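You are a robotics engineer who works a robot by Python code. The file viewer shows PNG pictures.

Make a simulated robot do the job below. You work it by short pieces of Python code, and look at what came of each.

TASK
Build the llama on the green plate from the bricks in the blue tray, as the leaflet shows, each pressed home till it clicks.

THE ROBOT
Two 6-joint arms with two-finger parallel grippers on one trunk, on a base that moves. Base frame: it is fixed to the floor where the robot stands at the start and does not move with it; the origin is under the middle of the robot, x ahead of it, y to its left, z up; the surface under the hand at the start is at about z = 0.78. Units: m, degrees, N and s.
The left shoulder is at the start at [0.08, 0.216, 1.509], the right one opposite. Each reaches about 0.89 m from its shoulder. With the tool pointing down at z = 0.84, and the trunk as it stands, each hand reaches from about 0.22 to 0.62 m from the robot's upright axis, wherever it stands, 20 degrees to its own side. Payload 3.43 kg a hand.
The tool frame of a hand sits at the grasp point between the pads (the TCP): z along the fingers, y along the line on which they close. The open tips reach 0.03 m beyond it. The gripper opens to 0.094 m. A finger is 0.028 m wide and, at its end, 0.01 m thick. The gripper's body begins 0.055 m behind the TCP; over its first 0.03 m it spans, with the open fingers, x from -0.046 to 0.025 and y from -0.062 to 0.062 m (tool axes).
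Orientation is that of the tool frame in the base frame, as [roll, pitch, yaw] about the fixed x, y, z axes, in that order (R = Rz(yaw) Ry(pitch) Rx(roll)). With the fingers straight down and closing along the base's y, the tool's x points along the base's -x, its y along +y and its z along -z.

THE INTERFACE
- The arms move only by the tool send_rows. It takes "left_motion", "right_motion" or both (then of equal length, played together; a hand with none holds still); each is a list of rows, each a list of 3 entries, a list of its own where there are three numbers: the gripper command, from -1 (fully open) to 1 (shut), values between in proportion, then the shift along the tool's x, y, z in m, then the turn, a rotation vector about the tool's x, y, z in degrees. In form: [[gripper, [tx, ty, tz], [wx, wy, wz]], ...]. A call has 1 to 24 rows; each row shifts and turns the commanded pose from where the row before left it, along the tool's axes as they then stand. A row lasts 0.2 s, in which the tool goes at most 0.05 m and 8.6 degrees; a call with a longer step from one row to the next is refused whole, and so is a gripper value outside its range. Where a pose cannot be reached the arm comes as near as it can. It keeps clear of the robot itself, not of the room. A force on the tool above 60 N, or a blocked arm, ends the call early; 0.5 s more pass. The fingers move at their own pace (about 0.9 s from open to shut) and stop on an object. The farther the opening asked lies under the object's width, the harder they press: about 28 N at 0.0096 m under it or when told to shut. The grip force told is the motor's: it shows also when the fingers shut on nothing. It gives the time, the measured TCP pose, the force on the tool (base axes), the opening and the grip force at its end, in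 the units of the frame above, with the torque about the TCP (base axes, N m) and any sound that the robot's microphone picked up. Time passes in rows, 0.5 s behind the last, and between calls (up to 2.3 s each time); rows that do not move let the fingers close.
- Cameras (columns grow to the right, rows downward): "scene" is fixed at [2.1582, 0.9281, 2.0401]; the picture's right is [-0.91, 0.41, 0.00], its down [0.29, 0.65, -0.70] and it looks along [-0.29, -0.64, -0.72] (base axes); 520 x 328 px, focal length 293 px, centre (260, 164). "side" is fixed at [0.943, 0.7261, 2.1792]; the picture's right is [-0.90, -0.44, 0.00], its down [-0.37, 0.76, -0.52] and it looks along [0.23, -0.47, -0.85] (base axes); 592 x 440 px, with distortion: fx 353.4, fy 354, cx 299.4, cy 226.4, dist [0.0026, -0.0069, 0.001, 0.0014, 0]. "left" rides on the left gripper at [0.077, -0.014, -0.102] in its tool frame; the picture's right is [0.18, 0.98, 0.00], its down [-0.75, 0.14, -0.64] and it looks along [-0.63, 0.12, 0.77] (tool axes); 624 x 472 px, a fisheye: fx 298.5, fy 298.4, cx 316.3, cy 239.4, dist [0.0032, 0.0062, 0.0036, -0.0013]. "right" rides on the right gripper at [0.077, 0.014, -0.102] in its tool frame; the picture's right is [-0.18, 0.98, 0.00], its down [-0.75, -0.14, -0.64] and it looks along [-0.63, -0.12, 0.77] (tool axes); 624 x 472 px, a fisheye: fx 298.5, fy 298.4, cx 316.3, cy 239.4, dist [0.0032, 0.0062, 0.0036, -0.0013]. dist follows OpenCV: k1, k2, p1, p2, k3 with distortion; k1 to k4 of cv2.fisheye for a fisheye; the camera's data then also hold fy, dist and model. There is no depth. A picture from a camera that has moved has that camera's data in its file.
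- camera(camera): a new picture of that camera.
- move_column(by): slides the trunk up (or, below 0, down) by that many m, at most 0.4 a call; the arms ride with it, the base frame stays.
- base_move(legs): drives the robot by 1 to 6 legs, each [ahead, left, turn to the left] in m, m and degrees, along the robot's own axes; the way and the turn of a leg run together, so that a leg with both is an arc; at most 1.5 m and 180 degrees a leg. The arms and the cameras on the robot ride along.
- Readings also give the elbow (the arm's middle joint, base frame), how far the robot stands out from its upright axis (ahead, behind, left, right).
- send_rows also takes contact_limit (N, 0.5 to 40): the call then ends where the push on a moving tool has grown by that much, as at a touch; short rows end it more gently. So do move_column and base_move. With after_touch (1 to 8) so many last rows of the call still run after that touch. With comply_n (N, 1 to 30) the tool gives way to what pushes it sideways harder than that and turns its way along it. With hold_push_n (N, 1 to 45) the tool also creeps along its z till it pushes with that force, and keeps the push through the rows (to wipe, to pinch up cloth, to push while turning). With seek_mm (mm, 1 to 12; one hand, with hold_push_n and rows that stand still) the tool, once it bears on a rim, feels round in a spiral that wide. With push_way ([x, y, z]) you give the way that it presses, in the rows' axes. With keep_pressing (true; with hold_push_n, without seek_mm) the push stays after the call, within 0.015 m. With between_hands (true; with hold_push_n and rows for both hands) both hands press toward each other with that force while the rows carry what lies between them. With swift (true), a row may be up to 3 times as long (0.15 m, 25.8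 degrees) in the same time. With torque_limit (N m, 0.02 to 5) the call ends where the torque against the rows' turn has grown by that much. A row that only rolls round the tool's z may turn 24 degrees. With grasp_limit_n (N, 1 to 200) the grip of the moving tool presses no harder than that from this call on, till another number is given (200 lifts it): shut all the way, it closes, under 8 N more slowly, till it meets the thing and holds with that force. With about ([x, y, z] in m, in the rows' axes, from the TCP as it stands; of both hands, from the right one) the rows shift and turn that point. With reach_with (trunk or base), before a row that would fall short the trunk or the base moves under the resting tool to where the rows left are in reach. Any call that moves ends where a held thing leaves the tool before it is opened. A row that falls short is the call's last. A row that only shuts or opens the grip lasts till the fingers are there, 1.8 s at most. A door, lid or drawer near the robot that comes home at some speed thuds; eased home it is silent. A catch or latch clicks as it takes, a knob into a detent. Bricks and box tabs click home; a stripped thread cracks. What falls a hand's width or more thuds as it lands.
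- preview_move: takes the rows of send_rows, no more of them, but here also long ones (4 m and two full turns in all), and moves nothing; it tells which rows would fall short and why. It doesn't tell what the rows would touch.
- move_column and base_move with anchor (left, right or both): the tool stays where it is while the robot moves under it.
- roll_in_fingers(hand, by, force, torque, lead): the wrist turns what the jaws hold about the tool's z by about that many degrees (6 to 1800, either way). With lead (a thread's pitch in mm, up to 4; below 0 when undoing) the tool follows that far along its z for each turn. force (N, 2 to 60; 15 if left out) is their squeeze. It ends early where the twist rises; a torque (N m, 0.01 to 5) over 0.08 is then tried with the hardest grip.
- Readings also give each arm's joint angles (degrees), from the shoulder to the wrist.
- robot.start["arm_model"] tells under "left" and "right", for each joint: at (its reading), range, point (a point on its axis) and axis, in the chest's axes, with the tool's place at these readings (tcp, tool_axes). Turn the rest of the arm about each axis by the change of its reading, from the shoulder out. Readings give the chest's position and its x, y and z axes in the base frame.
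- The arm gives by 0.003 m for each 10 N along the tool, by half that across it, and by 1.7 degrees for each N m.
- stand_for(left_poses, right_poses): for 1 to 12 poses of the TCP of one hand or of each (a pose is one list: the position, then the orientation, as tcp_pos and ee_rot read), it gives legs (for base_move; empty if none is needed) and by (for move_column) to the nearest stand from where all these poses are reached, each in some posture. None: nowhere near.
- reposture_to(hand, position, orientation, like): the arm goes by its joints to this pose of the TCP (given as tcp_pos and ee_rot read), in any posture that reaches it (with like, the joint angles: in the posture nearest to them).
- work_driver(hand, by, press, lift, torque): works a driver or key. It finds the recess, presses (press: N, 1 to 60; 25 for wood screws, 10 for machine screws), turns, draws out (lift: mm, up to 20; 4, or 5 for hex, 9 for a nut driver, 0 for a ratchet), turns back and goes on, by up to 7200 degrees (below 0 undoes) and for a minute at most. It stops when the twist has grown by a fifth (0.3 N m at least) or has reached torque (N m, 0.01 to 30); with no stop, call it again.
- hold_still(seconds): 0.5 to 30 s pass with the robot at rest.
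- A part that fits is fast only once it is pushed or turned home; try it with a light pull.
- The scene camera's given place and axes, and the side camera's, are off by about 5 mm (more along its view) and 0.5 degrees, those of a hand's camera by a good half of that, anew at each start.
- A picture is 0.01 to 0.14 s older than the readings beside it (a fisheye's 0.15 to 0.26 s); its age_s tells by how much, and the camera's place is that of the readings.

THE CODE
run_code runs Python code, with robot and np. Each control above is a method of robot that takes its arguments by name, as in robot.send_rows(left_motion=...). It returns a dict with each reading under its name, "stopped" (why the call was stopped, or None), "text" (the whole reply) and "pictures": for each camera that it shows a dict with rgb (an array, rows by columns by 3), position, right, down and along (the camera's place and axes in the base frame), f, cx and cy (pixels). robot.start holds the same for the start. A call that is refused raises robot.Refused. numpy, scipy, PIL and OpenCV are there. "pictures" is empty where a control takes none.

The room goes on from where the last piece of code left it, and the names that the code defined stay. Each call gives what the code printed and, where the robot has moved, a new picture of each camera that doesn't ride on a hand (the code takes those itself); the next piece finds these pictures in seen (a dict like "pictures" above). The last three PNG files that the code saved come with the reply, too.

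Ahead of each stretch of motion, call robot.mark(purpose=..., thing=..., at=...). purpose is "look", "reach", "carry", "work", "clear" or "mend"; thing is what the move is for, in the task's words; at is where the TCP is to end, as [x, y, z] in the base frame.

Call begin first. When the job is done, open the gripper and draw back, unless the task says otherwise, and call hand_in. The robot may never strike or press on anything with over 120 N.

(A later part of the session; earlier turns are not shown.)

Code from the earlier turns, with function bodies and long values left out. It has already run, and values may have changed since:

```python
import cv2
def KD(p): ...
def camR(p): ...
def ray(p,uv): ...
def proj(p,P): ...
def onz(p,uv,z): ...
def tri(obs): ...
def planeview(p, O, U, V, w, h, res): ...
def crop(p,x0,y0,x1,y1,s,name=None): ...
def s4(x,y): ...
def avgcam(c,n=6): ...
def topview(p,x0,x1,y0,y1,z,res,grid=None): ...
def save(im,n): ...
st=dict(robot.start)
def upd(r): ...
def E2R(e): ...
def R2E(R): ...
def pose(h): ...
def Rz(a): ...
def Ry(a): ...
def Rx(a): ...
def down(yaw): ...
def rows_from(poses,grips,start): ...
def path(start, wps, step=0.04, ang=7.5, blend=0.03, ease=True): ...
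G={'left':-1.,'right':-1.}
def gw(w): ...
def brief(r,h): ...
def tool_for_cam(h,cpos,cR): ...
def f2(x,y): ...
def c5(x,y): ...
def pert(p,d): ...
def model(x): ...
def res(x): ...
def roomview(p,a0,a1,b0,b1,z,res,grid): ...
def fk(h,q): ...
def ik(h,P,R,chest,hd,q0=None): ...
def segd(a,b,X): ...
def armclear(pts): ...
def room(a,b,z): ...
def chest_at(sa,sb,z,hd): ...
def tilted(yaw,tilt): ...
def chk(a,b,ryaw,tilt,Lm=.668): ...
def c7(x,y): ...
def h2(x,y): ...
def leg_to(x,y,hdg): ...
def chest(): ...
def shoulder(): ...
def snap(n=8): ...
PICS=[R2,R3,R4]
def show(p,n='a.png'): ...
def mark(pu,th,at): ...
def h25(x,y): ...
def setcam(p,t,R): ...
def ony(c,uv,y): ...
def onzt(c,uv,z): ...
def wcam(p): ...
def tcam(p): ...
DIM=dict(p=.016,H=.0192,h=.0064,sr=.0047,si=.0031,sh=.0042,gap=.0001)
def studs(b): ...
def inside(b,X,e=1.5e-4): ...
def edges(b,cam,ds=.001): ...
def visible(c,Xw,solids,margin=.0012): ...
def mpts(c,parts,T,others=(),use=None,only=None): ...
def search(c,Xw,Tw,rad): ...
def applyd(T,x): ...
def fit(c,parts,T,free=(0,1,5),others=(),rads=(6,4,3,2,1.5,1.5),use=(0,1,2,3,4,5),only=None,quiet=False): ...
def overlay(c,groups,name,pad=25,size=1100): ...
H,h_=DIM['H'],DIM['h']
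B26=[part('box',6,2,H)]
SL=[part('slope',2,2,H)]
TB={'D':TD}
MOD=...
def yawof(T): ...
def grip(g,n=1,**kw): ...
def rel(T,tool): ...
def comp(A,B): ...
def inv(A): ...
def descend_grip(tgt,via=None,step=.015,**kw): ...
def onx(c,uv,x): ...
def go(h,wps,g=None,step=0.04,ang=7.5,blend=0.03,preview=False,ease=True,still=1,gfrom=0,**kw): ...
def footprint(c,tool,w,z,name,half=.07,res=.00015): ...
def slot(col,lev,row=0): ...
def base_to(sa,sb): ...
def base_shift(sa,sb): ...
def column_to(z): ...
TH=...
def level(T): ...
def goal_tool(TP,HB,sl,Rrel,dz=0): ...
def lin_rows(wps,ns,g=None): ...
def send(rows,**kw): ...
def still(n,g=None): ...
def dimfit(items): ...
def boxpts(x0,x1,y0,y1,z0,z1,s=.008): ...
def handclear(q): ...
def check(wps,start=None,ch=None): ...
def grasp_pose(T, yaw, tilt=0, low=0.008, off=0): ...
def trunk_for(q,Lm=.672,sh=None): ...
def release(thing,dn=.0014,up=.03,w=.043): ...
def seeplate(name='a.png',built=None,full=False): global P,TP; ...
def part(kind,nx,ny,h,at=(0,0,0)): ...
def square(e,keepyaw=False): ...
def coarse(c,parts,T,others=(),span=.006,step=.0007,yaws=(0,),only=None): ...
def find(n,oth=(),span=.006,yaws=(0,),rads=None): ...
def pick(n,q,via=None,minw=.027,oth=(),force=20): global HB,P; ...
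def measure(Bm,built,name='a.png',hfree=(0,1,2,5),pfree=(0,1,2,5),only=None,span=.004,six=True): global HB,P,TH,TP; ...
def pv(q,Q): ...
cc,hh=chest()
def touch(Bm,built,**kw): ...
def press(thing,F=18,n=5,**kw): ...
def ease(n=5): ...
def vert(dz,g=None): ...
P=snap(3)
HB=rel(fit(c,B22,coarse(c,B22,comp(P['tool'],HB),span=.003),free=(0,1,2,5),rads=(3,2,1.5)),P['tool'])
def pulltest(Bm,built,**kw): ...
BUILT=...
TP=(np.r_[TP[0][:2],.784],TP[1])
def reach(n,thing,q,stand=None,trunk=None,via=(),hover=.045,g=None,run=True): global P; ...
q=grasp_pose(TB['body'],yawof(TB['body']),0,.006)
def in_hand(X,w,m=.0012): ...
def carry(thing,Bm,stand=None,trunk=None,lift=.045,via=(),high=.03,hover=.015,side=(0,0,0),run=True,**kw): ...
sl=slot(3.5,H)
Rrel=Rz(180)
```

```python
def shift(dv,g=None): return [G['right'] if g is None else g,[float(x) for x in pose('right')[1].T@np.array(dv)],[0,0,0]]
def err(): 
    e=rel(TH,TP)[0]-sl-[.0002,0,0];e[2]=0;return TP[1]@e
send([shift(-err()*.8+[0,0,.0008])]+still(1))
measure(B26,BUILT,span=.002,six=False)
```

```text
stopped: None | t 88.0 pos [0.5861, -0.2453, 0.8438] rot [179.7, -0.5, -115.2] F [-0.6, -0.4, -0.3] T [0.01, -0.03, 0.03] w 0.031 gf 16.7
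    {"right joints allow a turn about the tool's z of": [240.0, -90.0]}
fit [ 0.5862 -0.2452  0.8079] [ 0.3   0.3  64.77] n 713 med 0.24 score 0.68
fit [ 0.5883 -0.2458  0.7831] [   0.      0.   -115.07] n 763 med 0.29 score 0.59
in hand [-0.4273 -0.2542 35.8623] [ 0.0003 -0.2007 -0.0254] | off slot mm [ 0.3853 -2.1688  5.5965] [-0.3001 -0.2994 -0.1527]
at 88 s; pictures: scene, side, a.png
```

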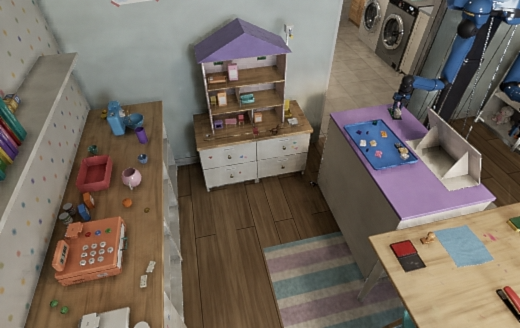

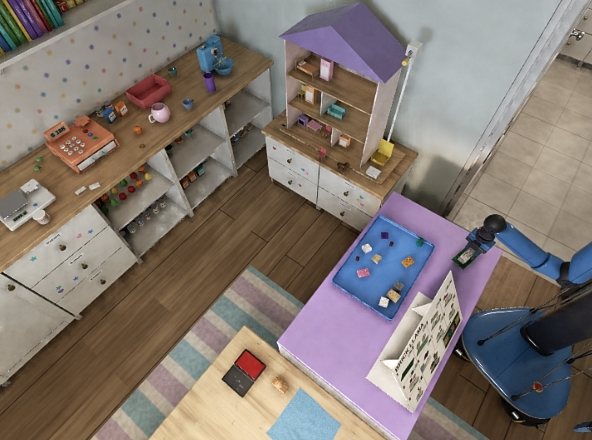

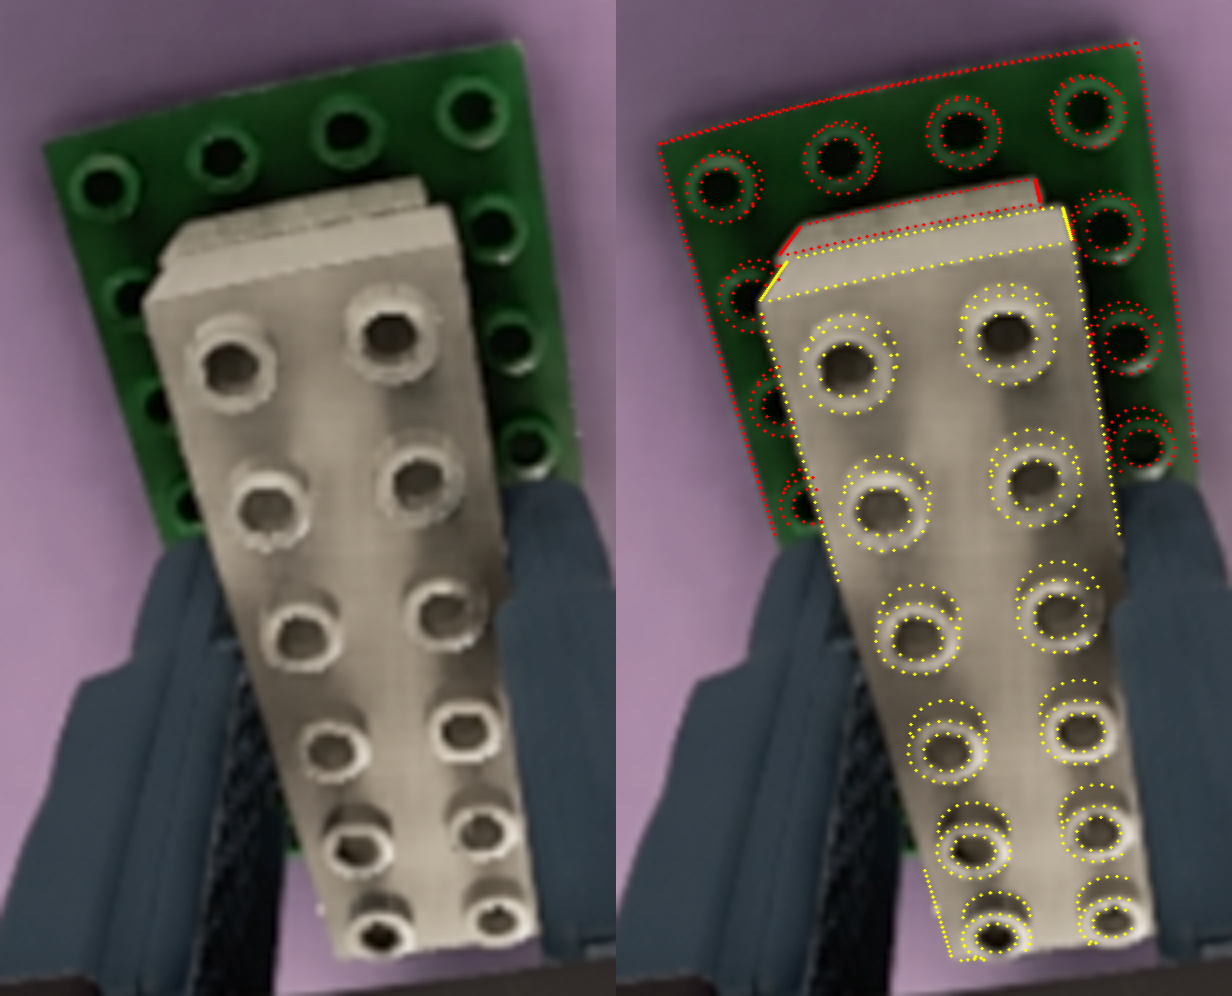

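```python
measure(B26,BUILT,span=.002,six=False)
def fkw(p):
    _,t,R=fk('right',p['q']);B=Rz(chest()[1]);return B@t,B@R
for p in PICS[-4:]:
    t,R=fkw(p);print(p['q'],TP[1].T@t*1000,R2E(R),p['age_s'])
def flow(a,b,box):
    x0,y0,x1,y1=box;A=cv2.cvtColor(a['rgb'],cv2.COLOR_RGB2GRAY)[y0:y1,x0:x1].astype(np.float32);B=cv2.cvtColor(b['rgb'],cv2.COLOR_RGB2GRAY)[y0:y1,x0:x1].astype(np.float32)
    return cv2.findTransformECC(A,B,np.eye(2,3,dtype=np.float32),cv2.MOTION_TRANSLATION)[1][:,2]
show(P,'b.png')
for box in((40,200,170,290),(460,30,520,200),(250,30,380,70)): print(flow(PICS[-3],PICS[-1],box))
```

```text
fit [ 0.5862 -0.2452  0.8079] [ 0.3   0.3  64.77] n 713 med 0.24 score 0.68
fit [ 0.5883 -0.2458  0.7831] [   0.      0.   -115.08] n 763 med 0.29 score 0.59
in hand [-0.4262 -0.2549 35.8594] [ 0.0003 -0.2007 -0.0275] | off slot mm [ 0.3984 -2.1745  5.6055] [-0.3001 -0.2994 -0.1478]
[69.7, -8.7, 0.0, 119.7, 0.0, -110.8, -74.0] [-147.5081  500.8622 -489.2879] [-179.7955    0.0639 -114.6713] 0.198
[69.6, -9.2, 0.0, 118.2, -0.4, -109.4, -73.5] [-145.9263  498.4726 -499.9659] [ 179.7364   -0.4672 -115.2017] 0.194
[69.6, -9.0, 0.0, 118.1, -0.4, -109.6, -73.5] [-146.1527  499.2314 -499.4905] [ 179.6405   -0.4954 -115.2022] 0.207
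[69.6, -9.0, 0.0, 118.1, -0.4, -109.6, -73.5] [-146.1527  499.2314 -499.4905] [ 179.6405   -0.4954 -115.2022] 0.207
[ 0.1438 -0.1143]
[-0.5314  0.0901]
[-0.4334 -0.0249]
at 88 s; pictures: a.png, b.png
```

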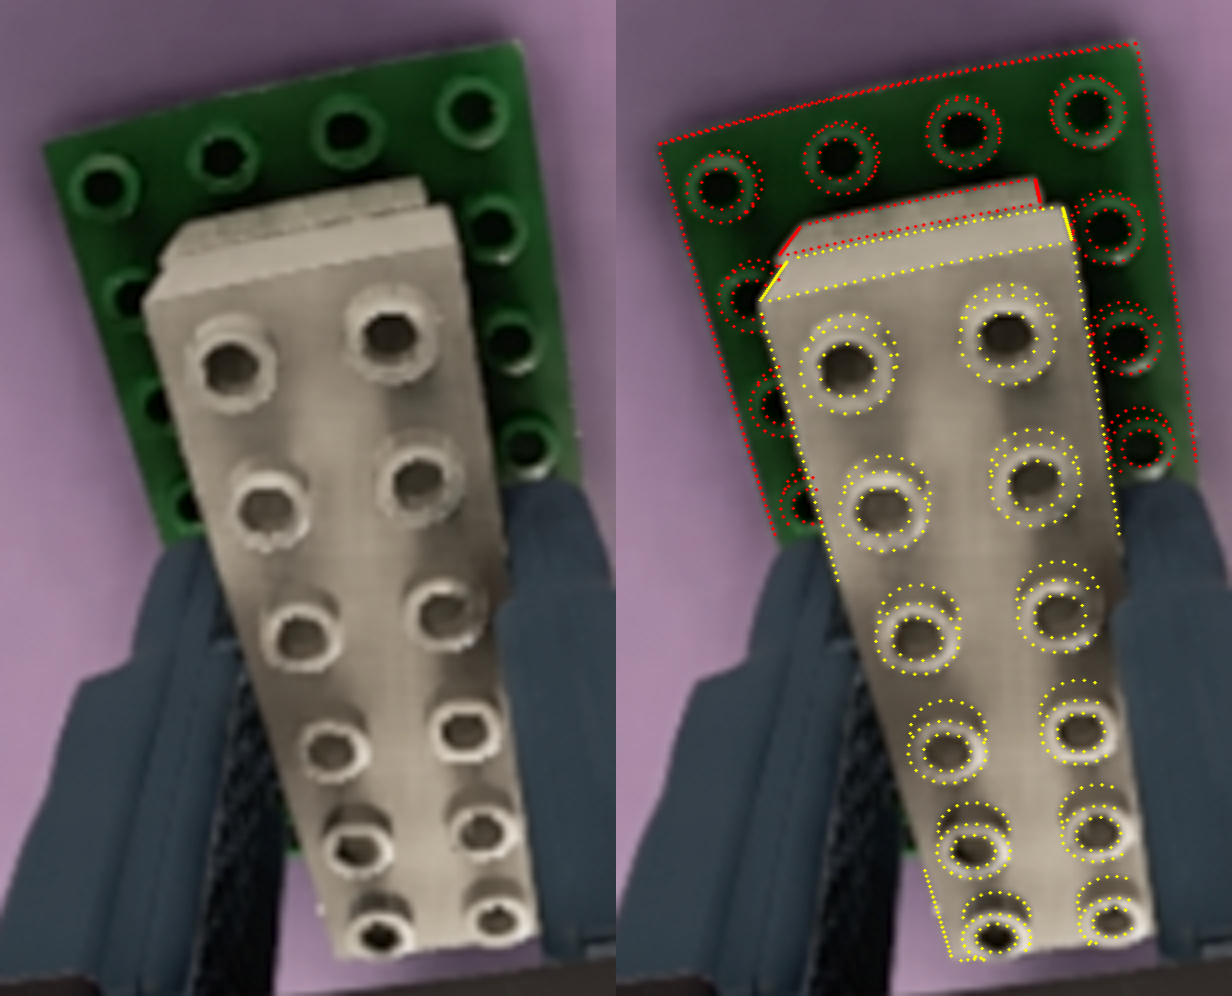

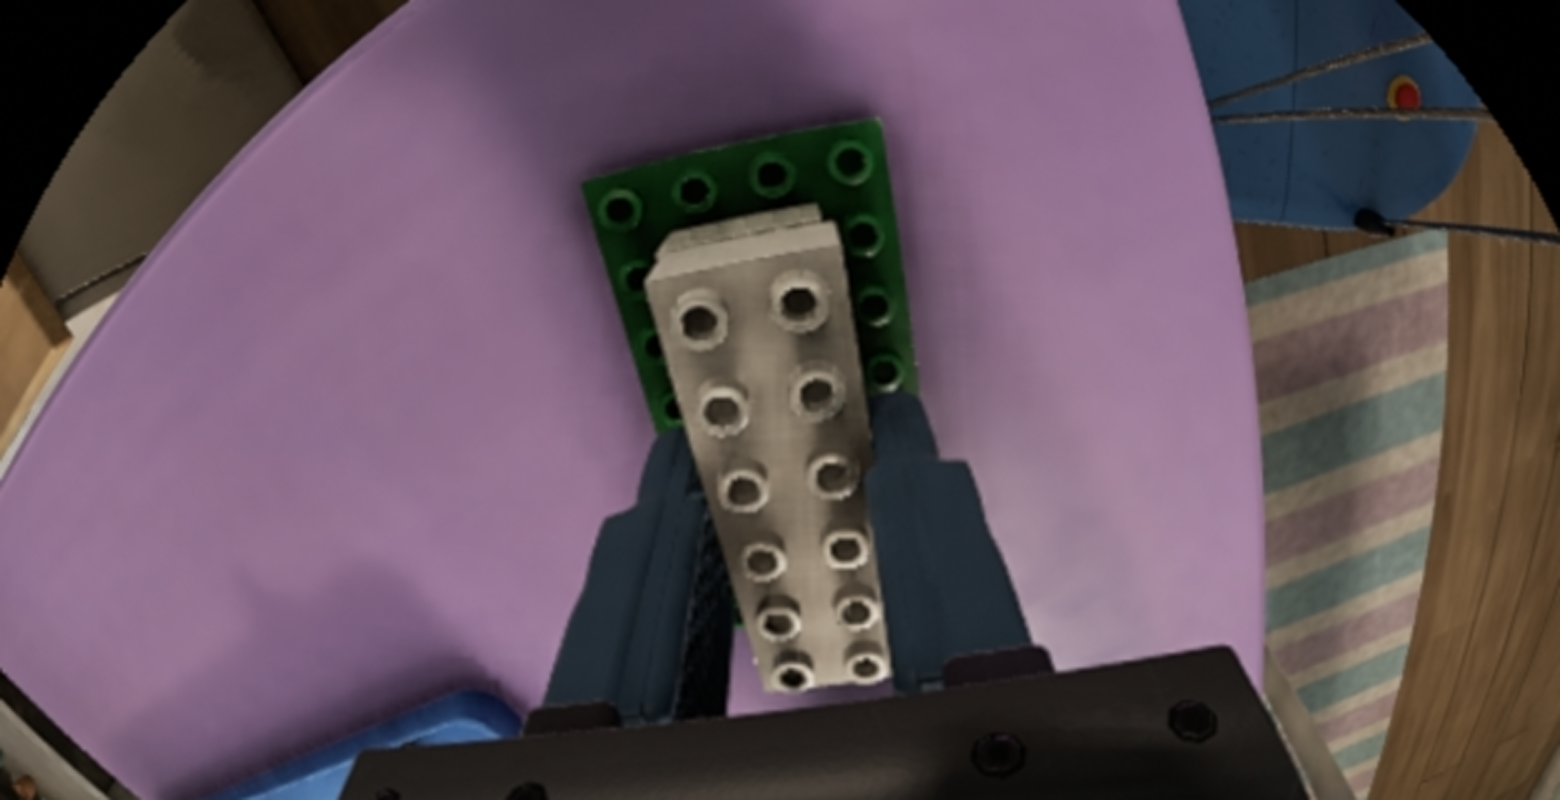

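```python
r=upd(robot.hold_still(seconds=0.5));brief(r,'right')
measure(B26,BUILT,span=.003,six=False);t,R=fkw(P);print(P['q'],TP[1].T@t*1000)
```

```text
stopped: None | t 88.5 pos [0.5861, -0.2454, 0.8438] rot [179.8, -0.4, -115.2] F [-0.1, -0.4, 1.0] T [0.0, 0.0, 0.01] w 0.031 gf 16.5
    {'left_mean force': [0.16, 0.14, -0.03], 'right_mean force': [-0.14, -0.27, -0.19]}
fit [ 0.5863 -0.2453  0.808 ] [ 0.2   0.2  64.77] n 713 med 0.23 score 0.68
fit [ 0.5873 -0.2454  0.7827] [   0.      0.   -115.01] n 749 med 0.27 score 0.60
in hand [-0.4068 -0.2542 35.8346] [ 0.0003 -0.2007 -0.0333] | off slot mm [ 0.353  -0.9452  6.0544] [-0.2001 -0.1994 -0.227 ]
[69.6, -9.0, 0.0, 118.1, -0.4, -109.6, -73.5] [-145.5107  499.4189 -499.4905]
at 89 s; pictures: scene, side, a.png
```

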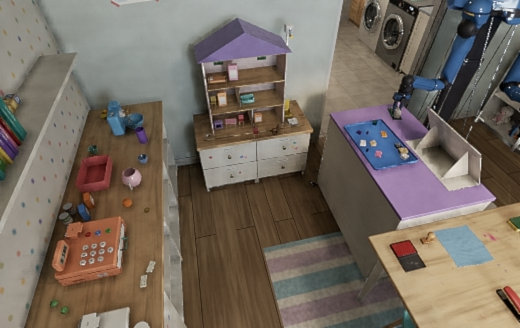

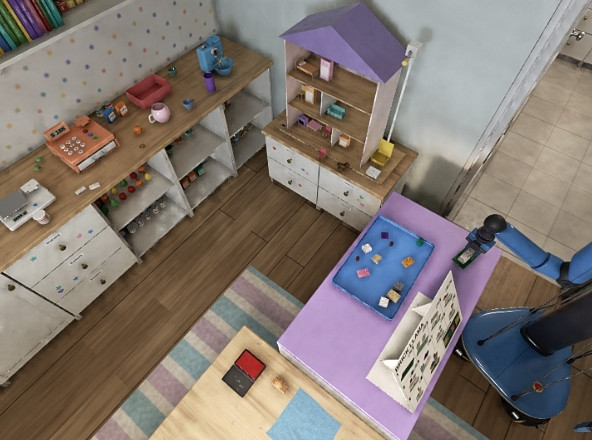

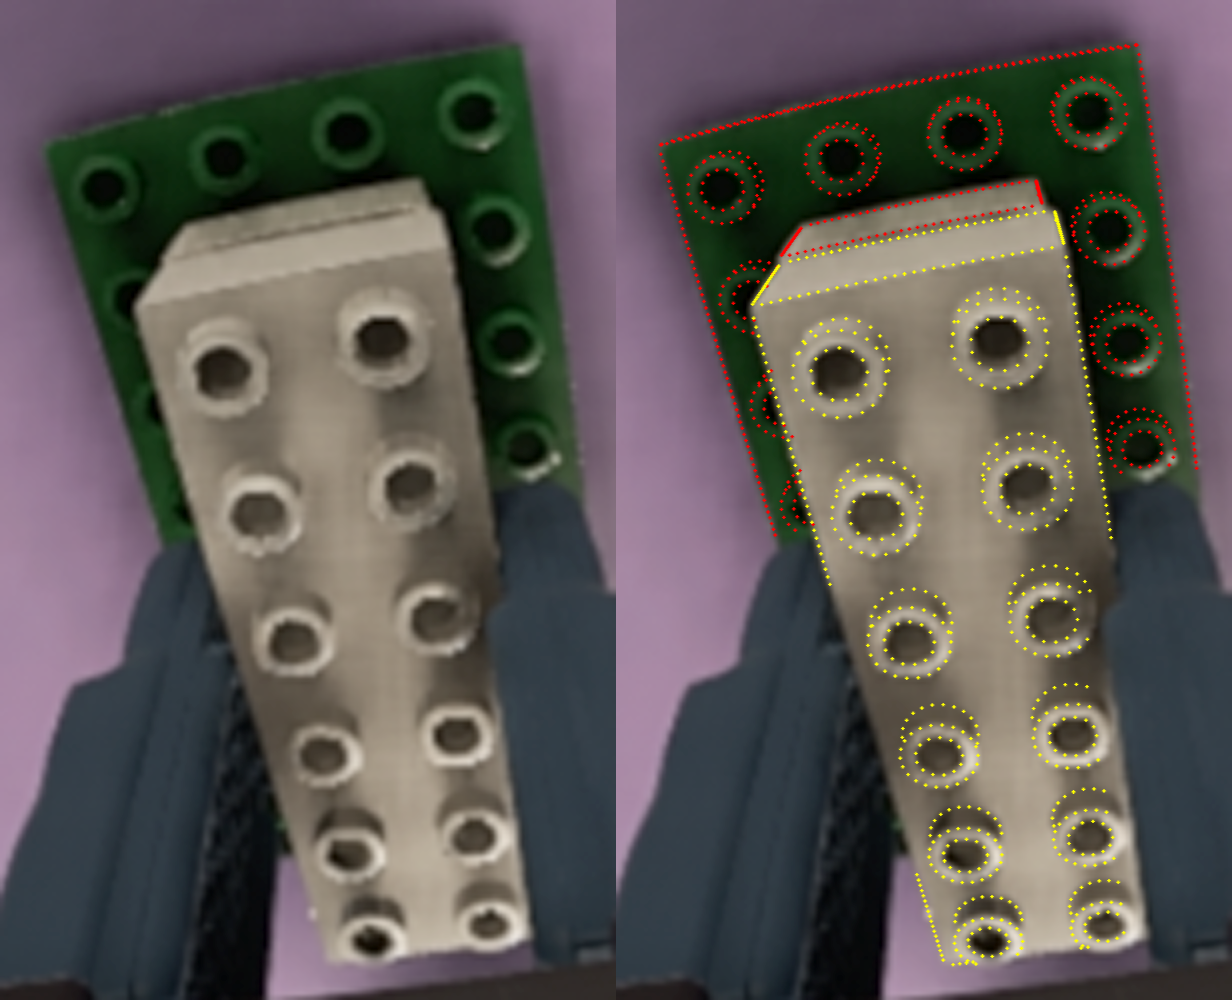

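```python
if touch(B26,BUILT):
    r=press('white 2x6 brick (body)',28,6)
    measure(B26,BUILT,span=.002)
```

```text
stopped: stopped in row 6 (right hand): the force on the tool changed by as much as was asked; the commanded pose now lies on the row's line, as far along as the tool got | t 90.1 pos [0.5866, -0.2455, 0.8422] rot [-180.0, -0.2, -114.7] F [-0.8, -0.1, -0.4] T [0.06, 0.01, 0.0] w 0.031 gf 16.7
    {"right joints allow a turn about the tool's z of": [240.0, -90.0], 'stopped in row 6 (right hand)': "the force on the tool changed by as much as was asked; the commanded pose now lies on the row's line, as far along as the tool got"}
fit [ 0.587  -0.2453  0.8063] [ 0.   -0.   65.25] n 713 med 0.22 score 0.68
fit [ 0.587  -0.2452  0.783 ] [   0.      0.   -114.72] n 741 med 0.29 score 0.59
in hand [-0.4369 -0.2556 35.867 ] [ 0.0004 -0.2007 -0.0464] | off slot mm [0.0999 0.015  4.096 ] [-0.0002  0.0007 -0.029 ]
stopped: None | t 91.5 pos [0.5876, -0.2447, 0.84] rot [-179.7, -0.1, -114.8] F [-0.9, 1.1, 26.5] T [-0.17, 0.2, -0.01] w 0.0306 gf 27.4
    {'left_mean force': [0.28, 0.04, 0.11], 'right_mean force': [-1.23, -0.1, 19.42], "right joints allow a turn about the tool's z of": [240.0, -90.0], 'heard': 'click'}
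fit [ 0.5882 -0.2446  0.8042] [-0.3  -0.1  65.15] n 706 med 0.24 score 0.63
fit [ 0.588  -0.2447  0.8043] [-0.13  0.36 65.13] n 711 med 0.23 score 0.66
fit [ 0.5881 -0.2444  0.7842] [   0.      0.   -114.76] n 740 med 0.27 score 0.58
fit [ 0.5881 -0.2444  0.7848] [   0.12    0.98 -114.73] n 744 med 0.26 score 0.59
in hand [-0.4311 -0.2646 35.8223] [ 0.0004 -0.2007 -0.0474] | off slot mm [0.1089 0.0823 0.7885] [ 0.2997  0.101  -0.0898]
at 92 s; pictures: scene, side, a.png
```

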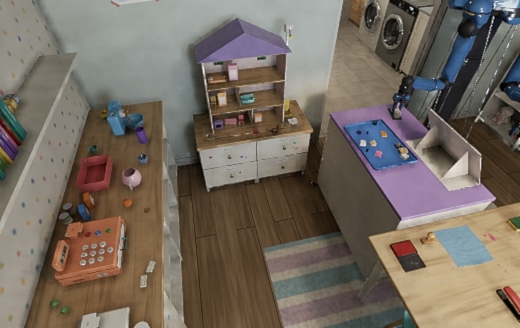

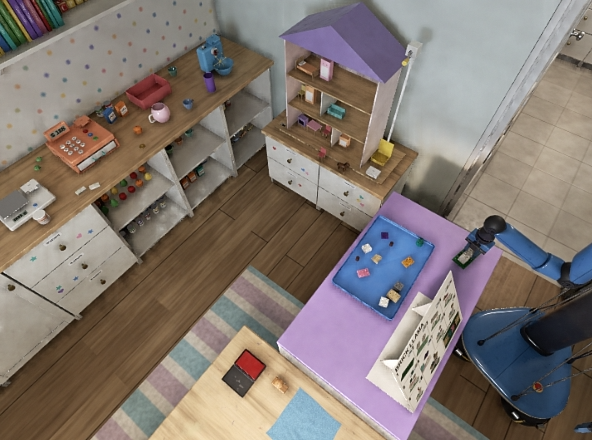

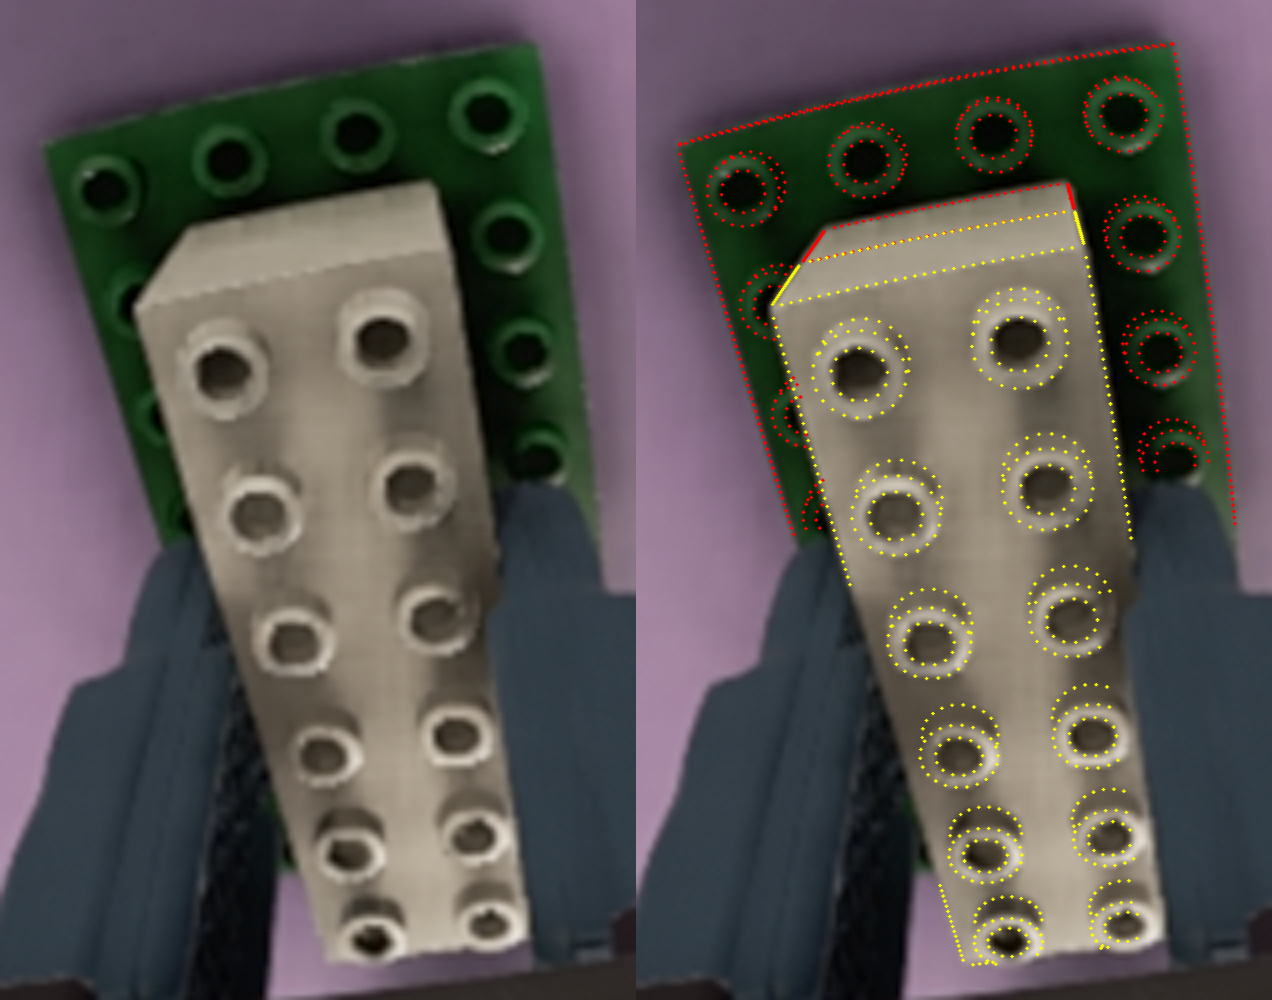

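```python
def pulltest(Bm,built,**kw):
    z0=(rel(TH,TP)[0]-sl)[2];zp=TP[0][2]
    ease(4);F=st['right_wrist_force'][2]
    r=send([vert(.0018+max(0,F)/2200)]+still(2))
    measure(Bm,built,six=False,span=.002,**kw);z1=(rel(TH,TP)[0]-sl)[2]
    pulltest.rise=float(np.clip(TP[0][2]-zp,.001,.003))
    print('pull: brick moved %.2f mm on the model, plate rose %.1f mm, Fz %.1f'%((z1-z0)*1000,(TP[0][2]-zp)*1000,r['right_wrist_force'][2]))
    return abs(z1-z0)<.0005
if pulltest(B26,BUILT):
    release('white 2x6 brick (body)',dn=pulltest.rise,up=.028)
    BUILT=BUILT+[part('box',6,2,H,slot(3.5,H))];seeplate(full=True)
TP=(np.r_[TP[0][:2],.784],TP[1])
TB['slope']=(np.array([.9433,-.0523,.7822]),TB['slope'][1])
q=grasp_pose(TB['slope'],yawof(TB['slope'])-180,0,.005,.004)
reach('slope','tan slope brick (tail)',q,(.385,-.085),None,[(room(.80,.0,.875),down(15))],run=False)
for hz in(.872,.876,.88):
    print(hz,[ik('right',room(.635+da,-.086,hz),down(65),chest_at(.385,-.085,1.344,hh),hh)[0][5].round(1) for da in(.04,.08,.12,.16,.2)])
```

```text
stopped: None | t 92.5 pos [0.5876, -0.2446, 0.8401] rot [180.0, -0.2, -114.9] F [-0.8, 0.0, 0.9] T [0.07, -0.04, 0.02] w 0.0306 gf 27.7
    {'left_mean force': [0.2, -0.2, -0.25], 'right_mean force': [-0.4, -0.33, 7.49], "right joints allow a turn about the tool's z of": [240.0, -90.0]}
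stopped: None | t 93.4 pos [0.5871, -0.2455, 0.8404] rot [180.0, -0.2, -114.9] F [-0.2, 0.0, -0.2] T [0.0, -0.02, 0.01] w 0.0306 gf 27.1
    {'left_mean force': [-0.27, -0.13, 0.01], 'right_mean force': [0.25, 0.15, -0.46], "right joints allow a turn about the tool's z of": [240.0, -90.0]}
fit [ 0.5875 -0.2453  0.8046] [ 0.   -0.   65.05] n 706 med 0.24 score 0.63
fit [ 0.5874 -0.2451  0.7845] [   0.      0.   -114.87] n 739 med 0.27 score 0.59
in hand [-0.4362 -0.2674 35.8212] [ 0.0004 -0.2007 -0.0465] | off slot mm [0.1367 0.1729 0.8501] [-0.0002  0.0007 -0.0803]
pull: brick moved 0.06 mm on the model, plate rose 0.3 mm, Fz -0.2
stopped: None | t 95.6 pos [0.5877, -0.2477, 0.8672] rot [180.0, -0.2, -114.9] F [-0.6, -0.8, 0.9] T [0.03, -0.01, -0.01] w 0.0428 gf 0.0
    {"right joints allow a turn about the tool's z of": [240.0, -90.0]}
fit [ 0.5882 -0.2469  0.7837] [   0.      0.   -114.91] n 1950 med 0.27 score 0.63
fit [ 0.5881 -0.2469  0.7838] [  -0.22   -0.11 -114.89] n 1952 med 0.25 score 0.64
hand clear 0.107 forearm axis 0.113 ikerr 0.0 min pitch -6.7 min elbow 49 end q [ 51.  42.   0.  49.  -0. -91.  30.]
hand clear 0.136 forearm axis 0.113 ikerr 0.0 min pitch 42.4 min elbow 36 end q [ 51.  45.   0.  36.  -0. -80.  30.]
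0.872 [np.float64(-114.3), np.float64(-114.2), np.float64(-113.3), np.float64(-111.6), np.float64(-109.2)]
0.876 [np.float64(-115.0), np.float64(-114.9), np.float64(-114.0), np.float64(-112.3), np.float64(-109.9)]
0.88 [np.float64(-115.0), np.float64(-115.0), np.float64(-114.7), np.float64(-113.0), np.float64(-110.6)]
at 96 s; pictures: scene, side, a.png
```

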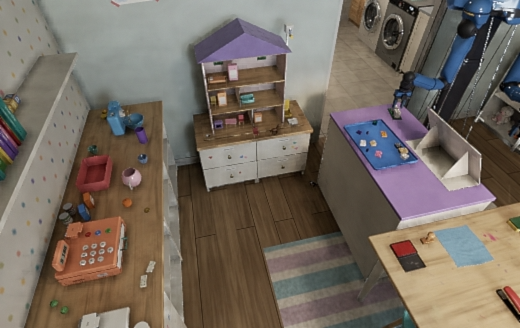

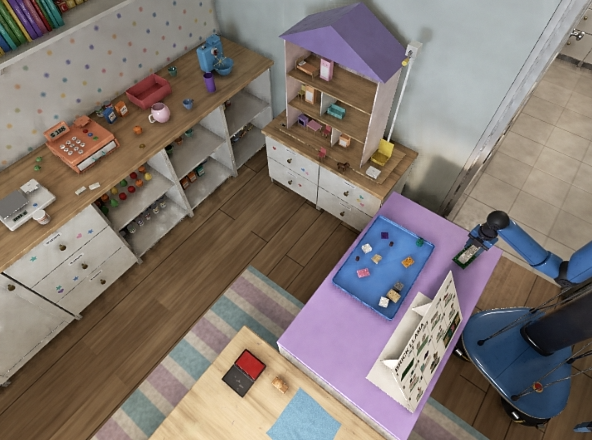

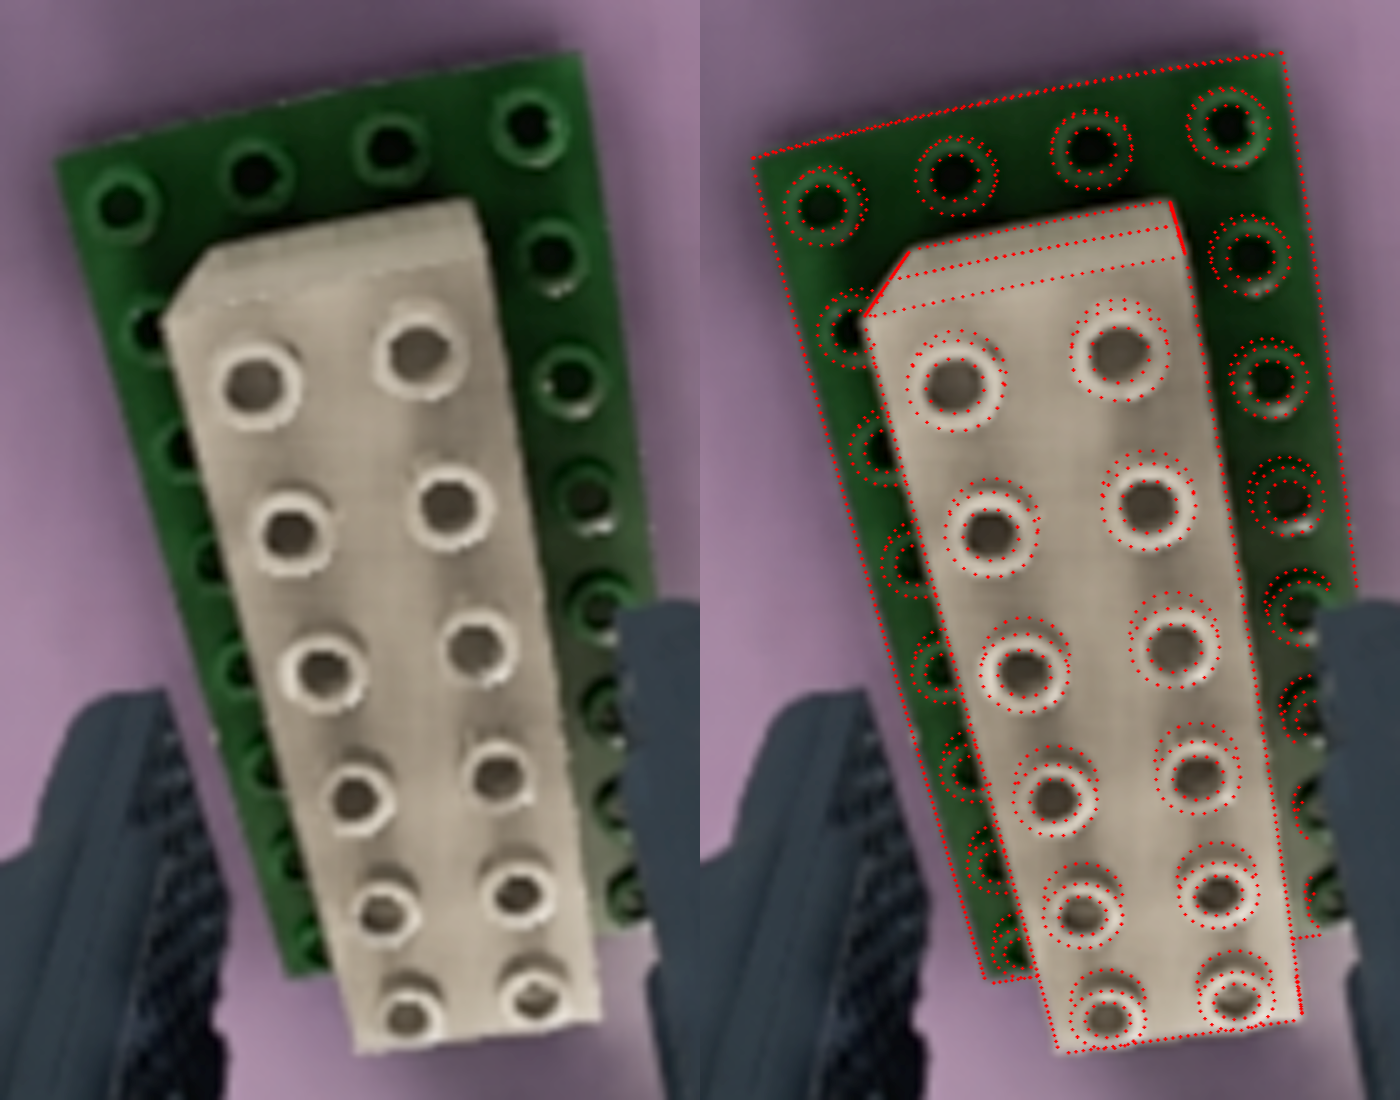

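```python
_go=go
def go(h,wps,still=1,**kw): return _go(h,wps,still=3 if still else 0,**kw)
if reach('slope','tan slope brick (tail)',q,(.383,-.085),None,[(room(.80,.0,.872),down(15))],hover=.04):
    q=grasp_pose(TB['slope'],yawof(TB['slope'])-180,0,.005,.004);check([q])
    footprint(wcam(P),q,st['right_width'],TB['slope'][0][2]+H,'c.png')
    overlay(wcam(P),[(SL,TB['slope'])],'a.png',12)
```

```text
hand clear 0.109 forearm axis 0.113 ikerr 0.0 min pitch -6.7 min elbow 47 end q [ 51.  43.   0.  47.  -0. -89.  30.]
hand clear 0.136 forearm axis 0.113 ikerr 0.0 min pitch 43.1 min elbow 34 end q [ 51.  45.   0.  34.  -0. -80.  30.]
stopped: None | t 97.0 pos [0.6443, -0.2023, 0.8684] rot [-179.9, -0.1, -114.9] F [-0.9, -0.4, 0.8] T [0.03, 0.01, -0.04] w 0.0428 gf 0.2
shoulder [ 0.3792 -0.087   1.3444] 72.09150013157358
13 every row is in reach | forearm axis to leaflet 0.114
stopped: None | t 100.9 pos [0.9423, -0.0495, 0.8565] rot [-179.8, -0.3, 160.2] F [0.2, -0.3, -0.1] T [-0.02, -0.02, 0.02] w 0.0428 gf 0.0
    {'left_mean force': [-0.12, 0.27, 0.09], 'right_mean force': [-0.13, 0.02, 0.21], "right joints allow a turn about the tool's z of": [140.0, -200.0]}
slope fit [ 0.9415 -0.0534  0.7856] [  0.     0.   159.34] n 364 med 0.23 score 0.59
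hand clear 0.135 forearm axis 0.112 ikerr 0.0 min pitch 44.0 min elbow 36 end q [ 51.  45.   0.  36.  -0. -81.  31.]
at 101 s; pictures: scene, side, b.png, c.png, a.png
```

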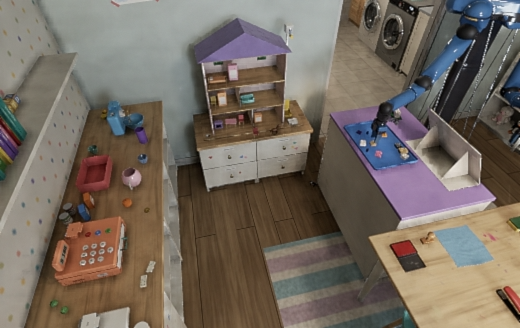

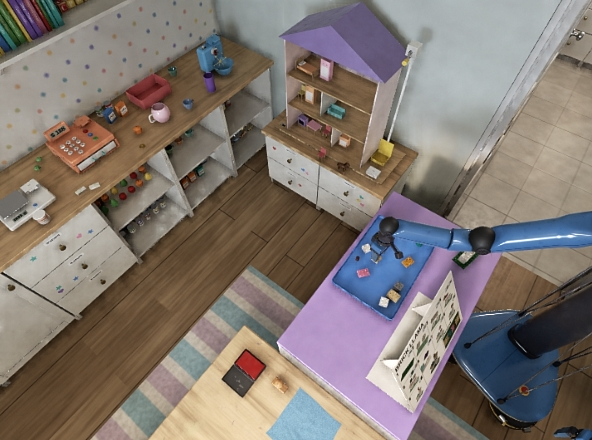

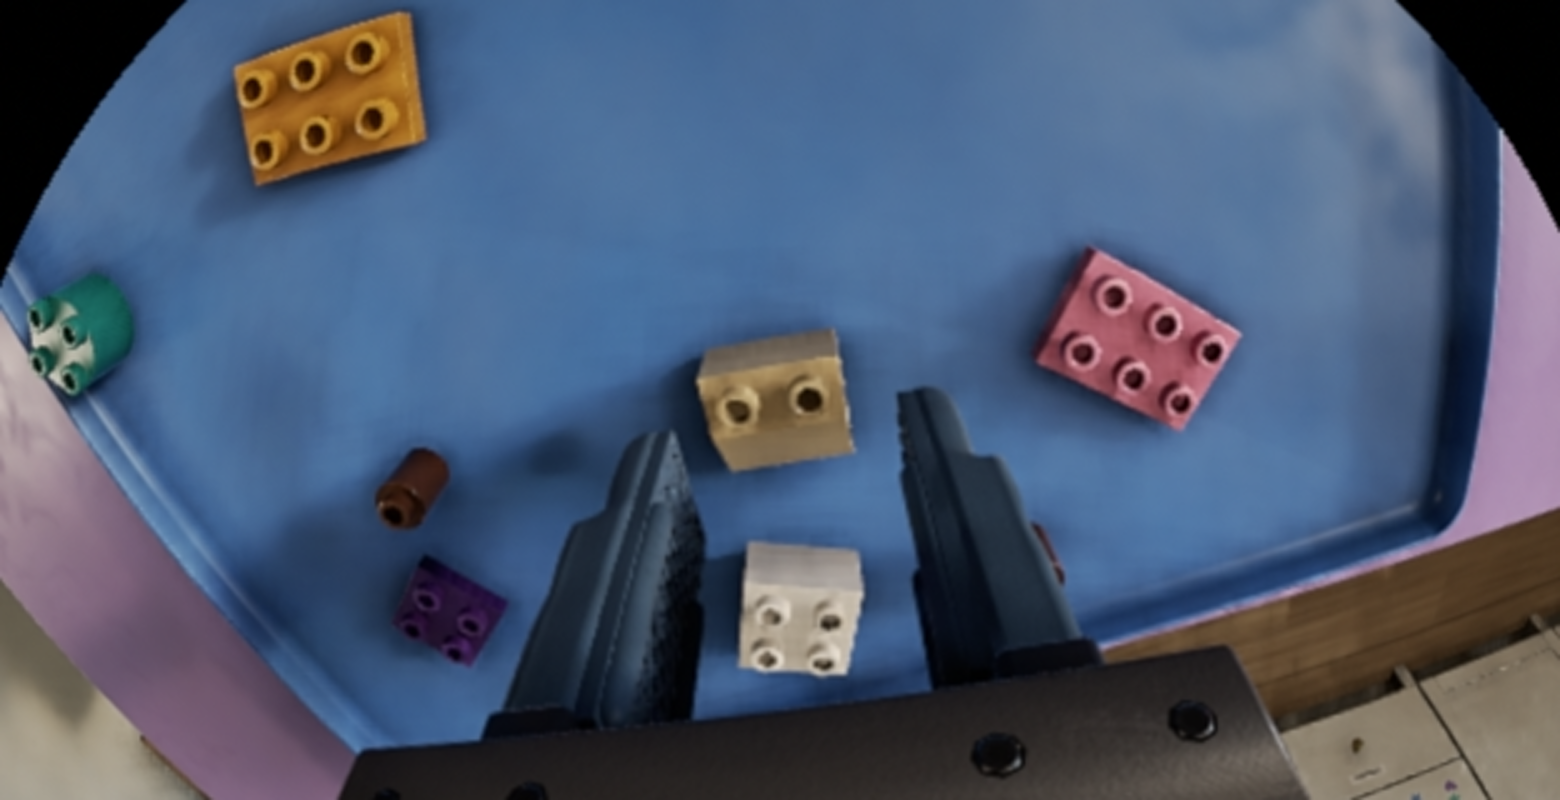

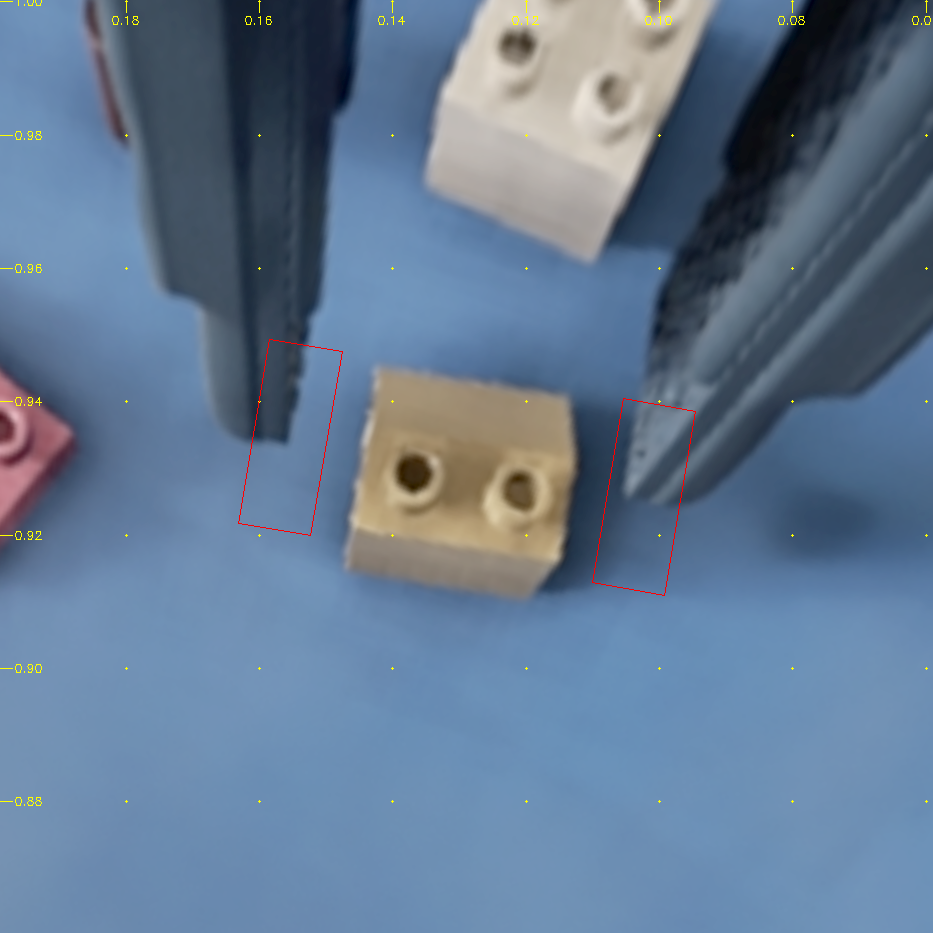

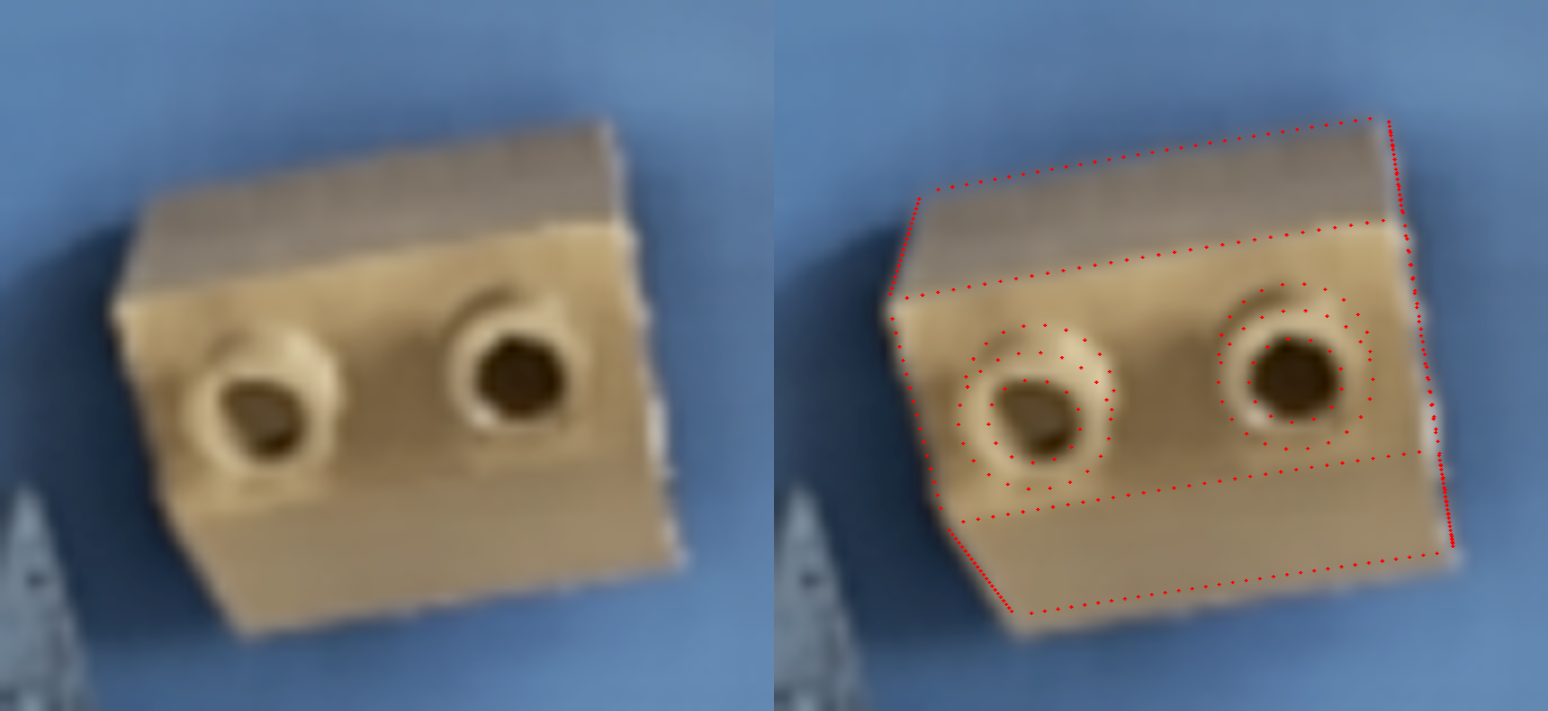

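```python
DIM['lip']=.0064;DIM['r1']=.0073;DIM['r2']=.0153
def half(b):
    if b['kind']=='round': r=DIM['r%d'%b['nx']];return r,r
    return b['nx']*DIM['p']/2-DIM['gap'],b['ny']*DIM['p']/2-DIM['gap']
def inside(b,X,e=1.5e-4):
    Y=X-b['at'];hx,hy=half(b)
    m=(Y[...,2]>-e)&(Y[...,2]<b['h']-e)
    if b['kind']=='round': m&=np.hypot(Y[...,0],Y[...,1])<hx-e
    else: m&=(abs(Y[...,0])<hx-e)&(abs(Y[...,1])<hy-e)
    if b['kind']=='slope': m&=Y[...,2]<b['h']+Y[...,0]*(b['h']-DIM['lip'])/hx-e
    p=DIM['p'];ix=np.clip(np.round(Y[...,0]/p+(b['nx']-1)/2),1 if b['kind']=='slope' else 0,b['nx']-1);iy=np.clip(np.round(Y[...,1]/p+(b['ny']-1)/2),0,b['ny']-1)
    m|=(np.hypot(Y[...,0]-(ix-(b['nx']-1)/2)*p,Y[...,1]-(iy-(b['ny']-1)/2)*p)<DIM['sr']-e)&(Y[...,2]>b['h']-2*e)&(Y[...,2]<b['h']+DIM['sh']-e)
    return m
def edges(b,cam,ds=.001):
    P=[];T=[];K=[]
    def line(a,c,k):
        a=np.array(a,float)+b['at'];c=np.array(c,float)+b['at'];l=np.linalg.norm(c-a);n=max(2,int(l/ds))
        for t in np.linspace(min(.4,.0012/l),1-min(.4,.0012/l),n): P.append(a+(c-a)*t);T.append((c-a)/l);K.append(k)
    def circ(c,r,k):
        for t in np.linspace(0,2*np.pi,max(12,int(2*np.pi*r/ds/1.3)),endpoint=False):
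            P.append(c+[r*np.cos(t),r*np.sin(t),0]);T.append([-np.sin(t),np.cos(t),0]);K.append(k)
    hx,hy=half(b);h=b['h']
    if b['kind']=='round':
        circ(b['at'],hx,0);circ(b['at']+[0,0,h],hx,1)
        d=cam[:2]-b['at'][:2];D=np.linalg.norm(d)
        if D>hx*1.05:
            for s in(1,-1):
                t=np.arctan2(d[1],d[0])+s*np.arccos(hx/D);line([hx*np.cos(t),hx*np.sin(t),0],[hx*np.cos(t),hx*np.sin(t),h],2)
    else:
        prof=[(-hx,0),(hx,0),(hx,h),(-hx,h)] if b['kind']=='box' else [(-hx,0),(hx,0),(hx,h),(0,h),(-hx,DIM['lip'])]
        for i,(x,z) in enumerate(prof):
            x2,z2=prof[(i+1)%len(prof)];line([x,-hy,z],[x,hy,z],0 if z==0 else 1)
            for s in(1,-1): line([x,s*hy,z],[x2,s*hy,z2],0 if z+z2==0 else (2 if x==x2 else 1))
    for s in studs(b): circ(s+[0,0,DIM['sh']],DIM['sr'],3);circ(s+[0,0,DIM['sh']],DIM['si'],4);circ(s,DIM['sr'],5)
    return np.array(P),np.array(T,float),np.array(K)
for n in('pink','C','orange','purple'): find(n)
for lip in(.0055,.0064,.0072,.008):
    DIM['lip']=lip;TB['slope']=(np.r_[TB['slope'][0][:2],.783],TB['slope'][1]);print(lip,end=' ');find('slope')
for r_ in(.007,.0073,.0076):
    DIM['r1']=r_;TB['e2']=(np.r_[TB['e2'][0][:2],.783],TB['e2'][1]);print(r_,end=' ');find('e2')
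```

```text
pink fit [0.9693 0.0341 0.7846] [ 0.    0.   39.92] n 536 med 0.19 score 0.78
C fit [ 0.9973 -0.0811  0.7847] [ 0.    0.   53.99] n 423 med 0.24 score 0.70
orange fit [ 0.8131 -0.101   0.7844] [ 0.    0.   60.46] n 537 med 0.16 score 0.79
purple fit [ 0.9487 -0.1872  0.7802] [ 0.    0.   21.36] n 351 med 0.21 score 0.56
0.0055 slope fit [ 0.9414 -0.0533  0.786 ] [  0.     0.   159.41] n 362 med 0.26 score 0.64
0.0064 slope fit [ 0.9415 -0.0534  0.7855] [  0.     0.   159.54] n 363 med 0.20 score 0.72
0.0072 slope fit [ 0.9417 -0.0535  0.7847] [  0.     0.   159.61] n 362 med 0.21 score 0.69
0.008 slope fit [ 0.9418 -0.0535  0.7843] [  0.    0.  159.7] n 363 med 0.27 score 0.61
0.007 e2 fit [ 0.9053 -0.1469  0.7894] [  0.     0.   -11.06] n 130 med 0.17 score 0.69
0.0073 e2 fit [ 0.9062 -0.1513  0.7843] [  0.     0.   -11.06] n 134 med 0.17 score 0.71
0.0076 e2 fit [ 0.9071 -0.1557  0.7792] [  0.     0.   -11.06] n 136 med 0.23 score 0.65
at 101 s; pictures: none, as the robot has not moved
```

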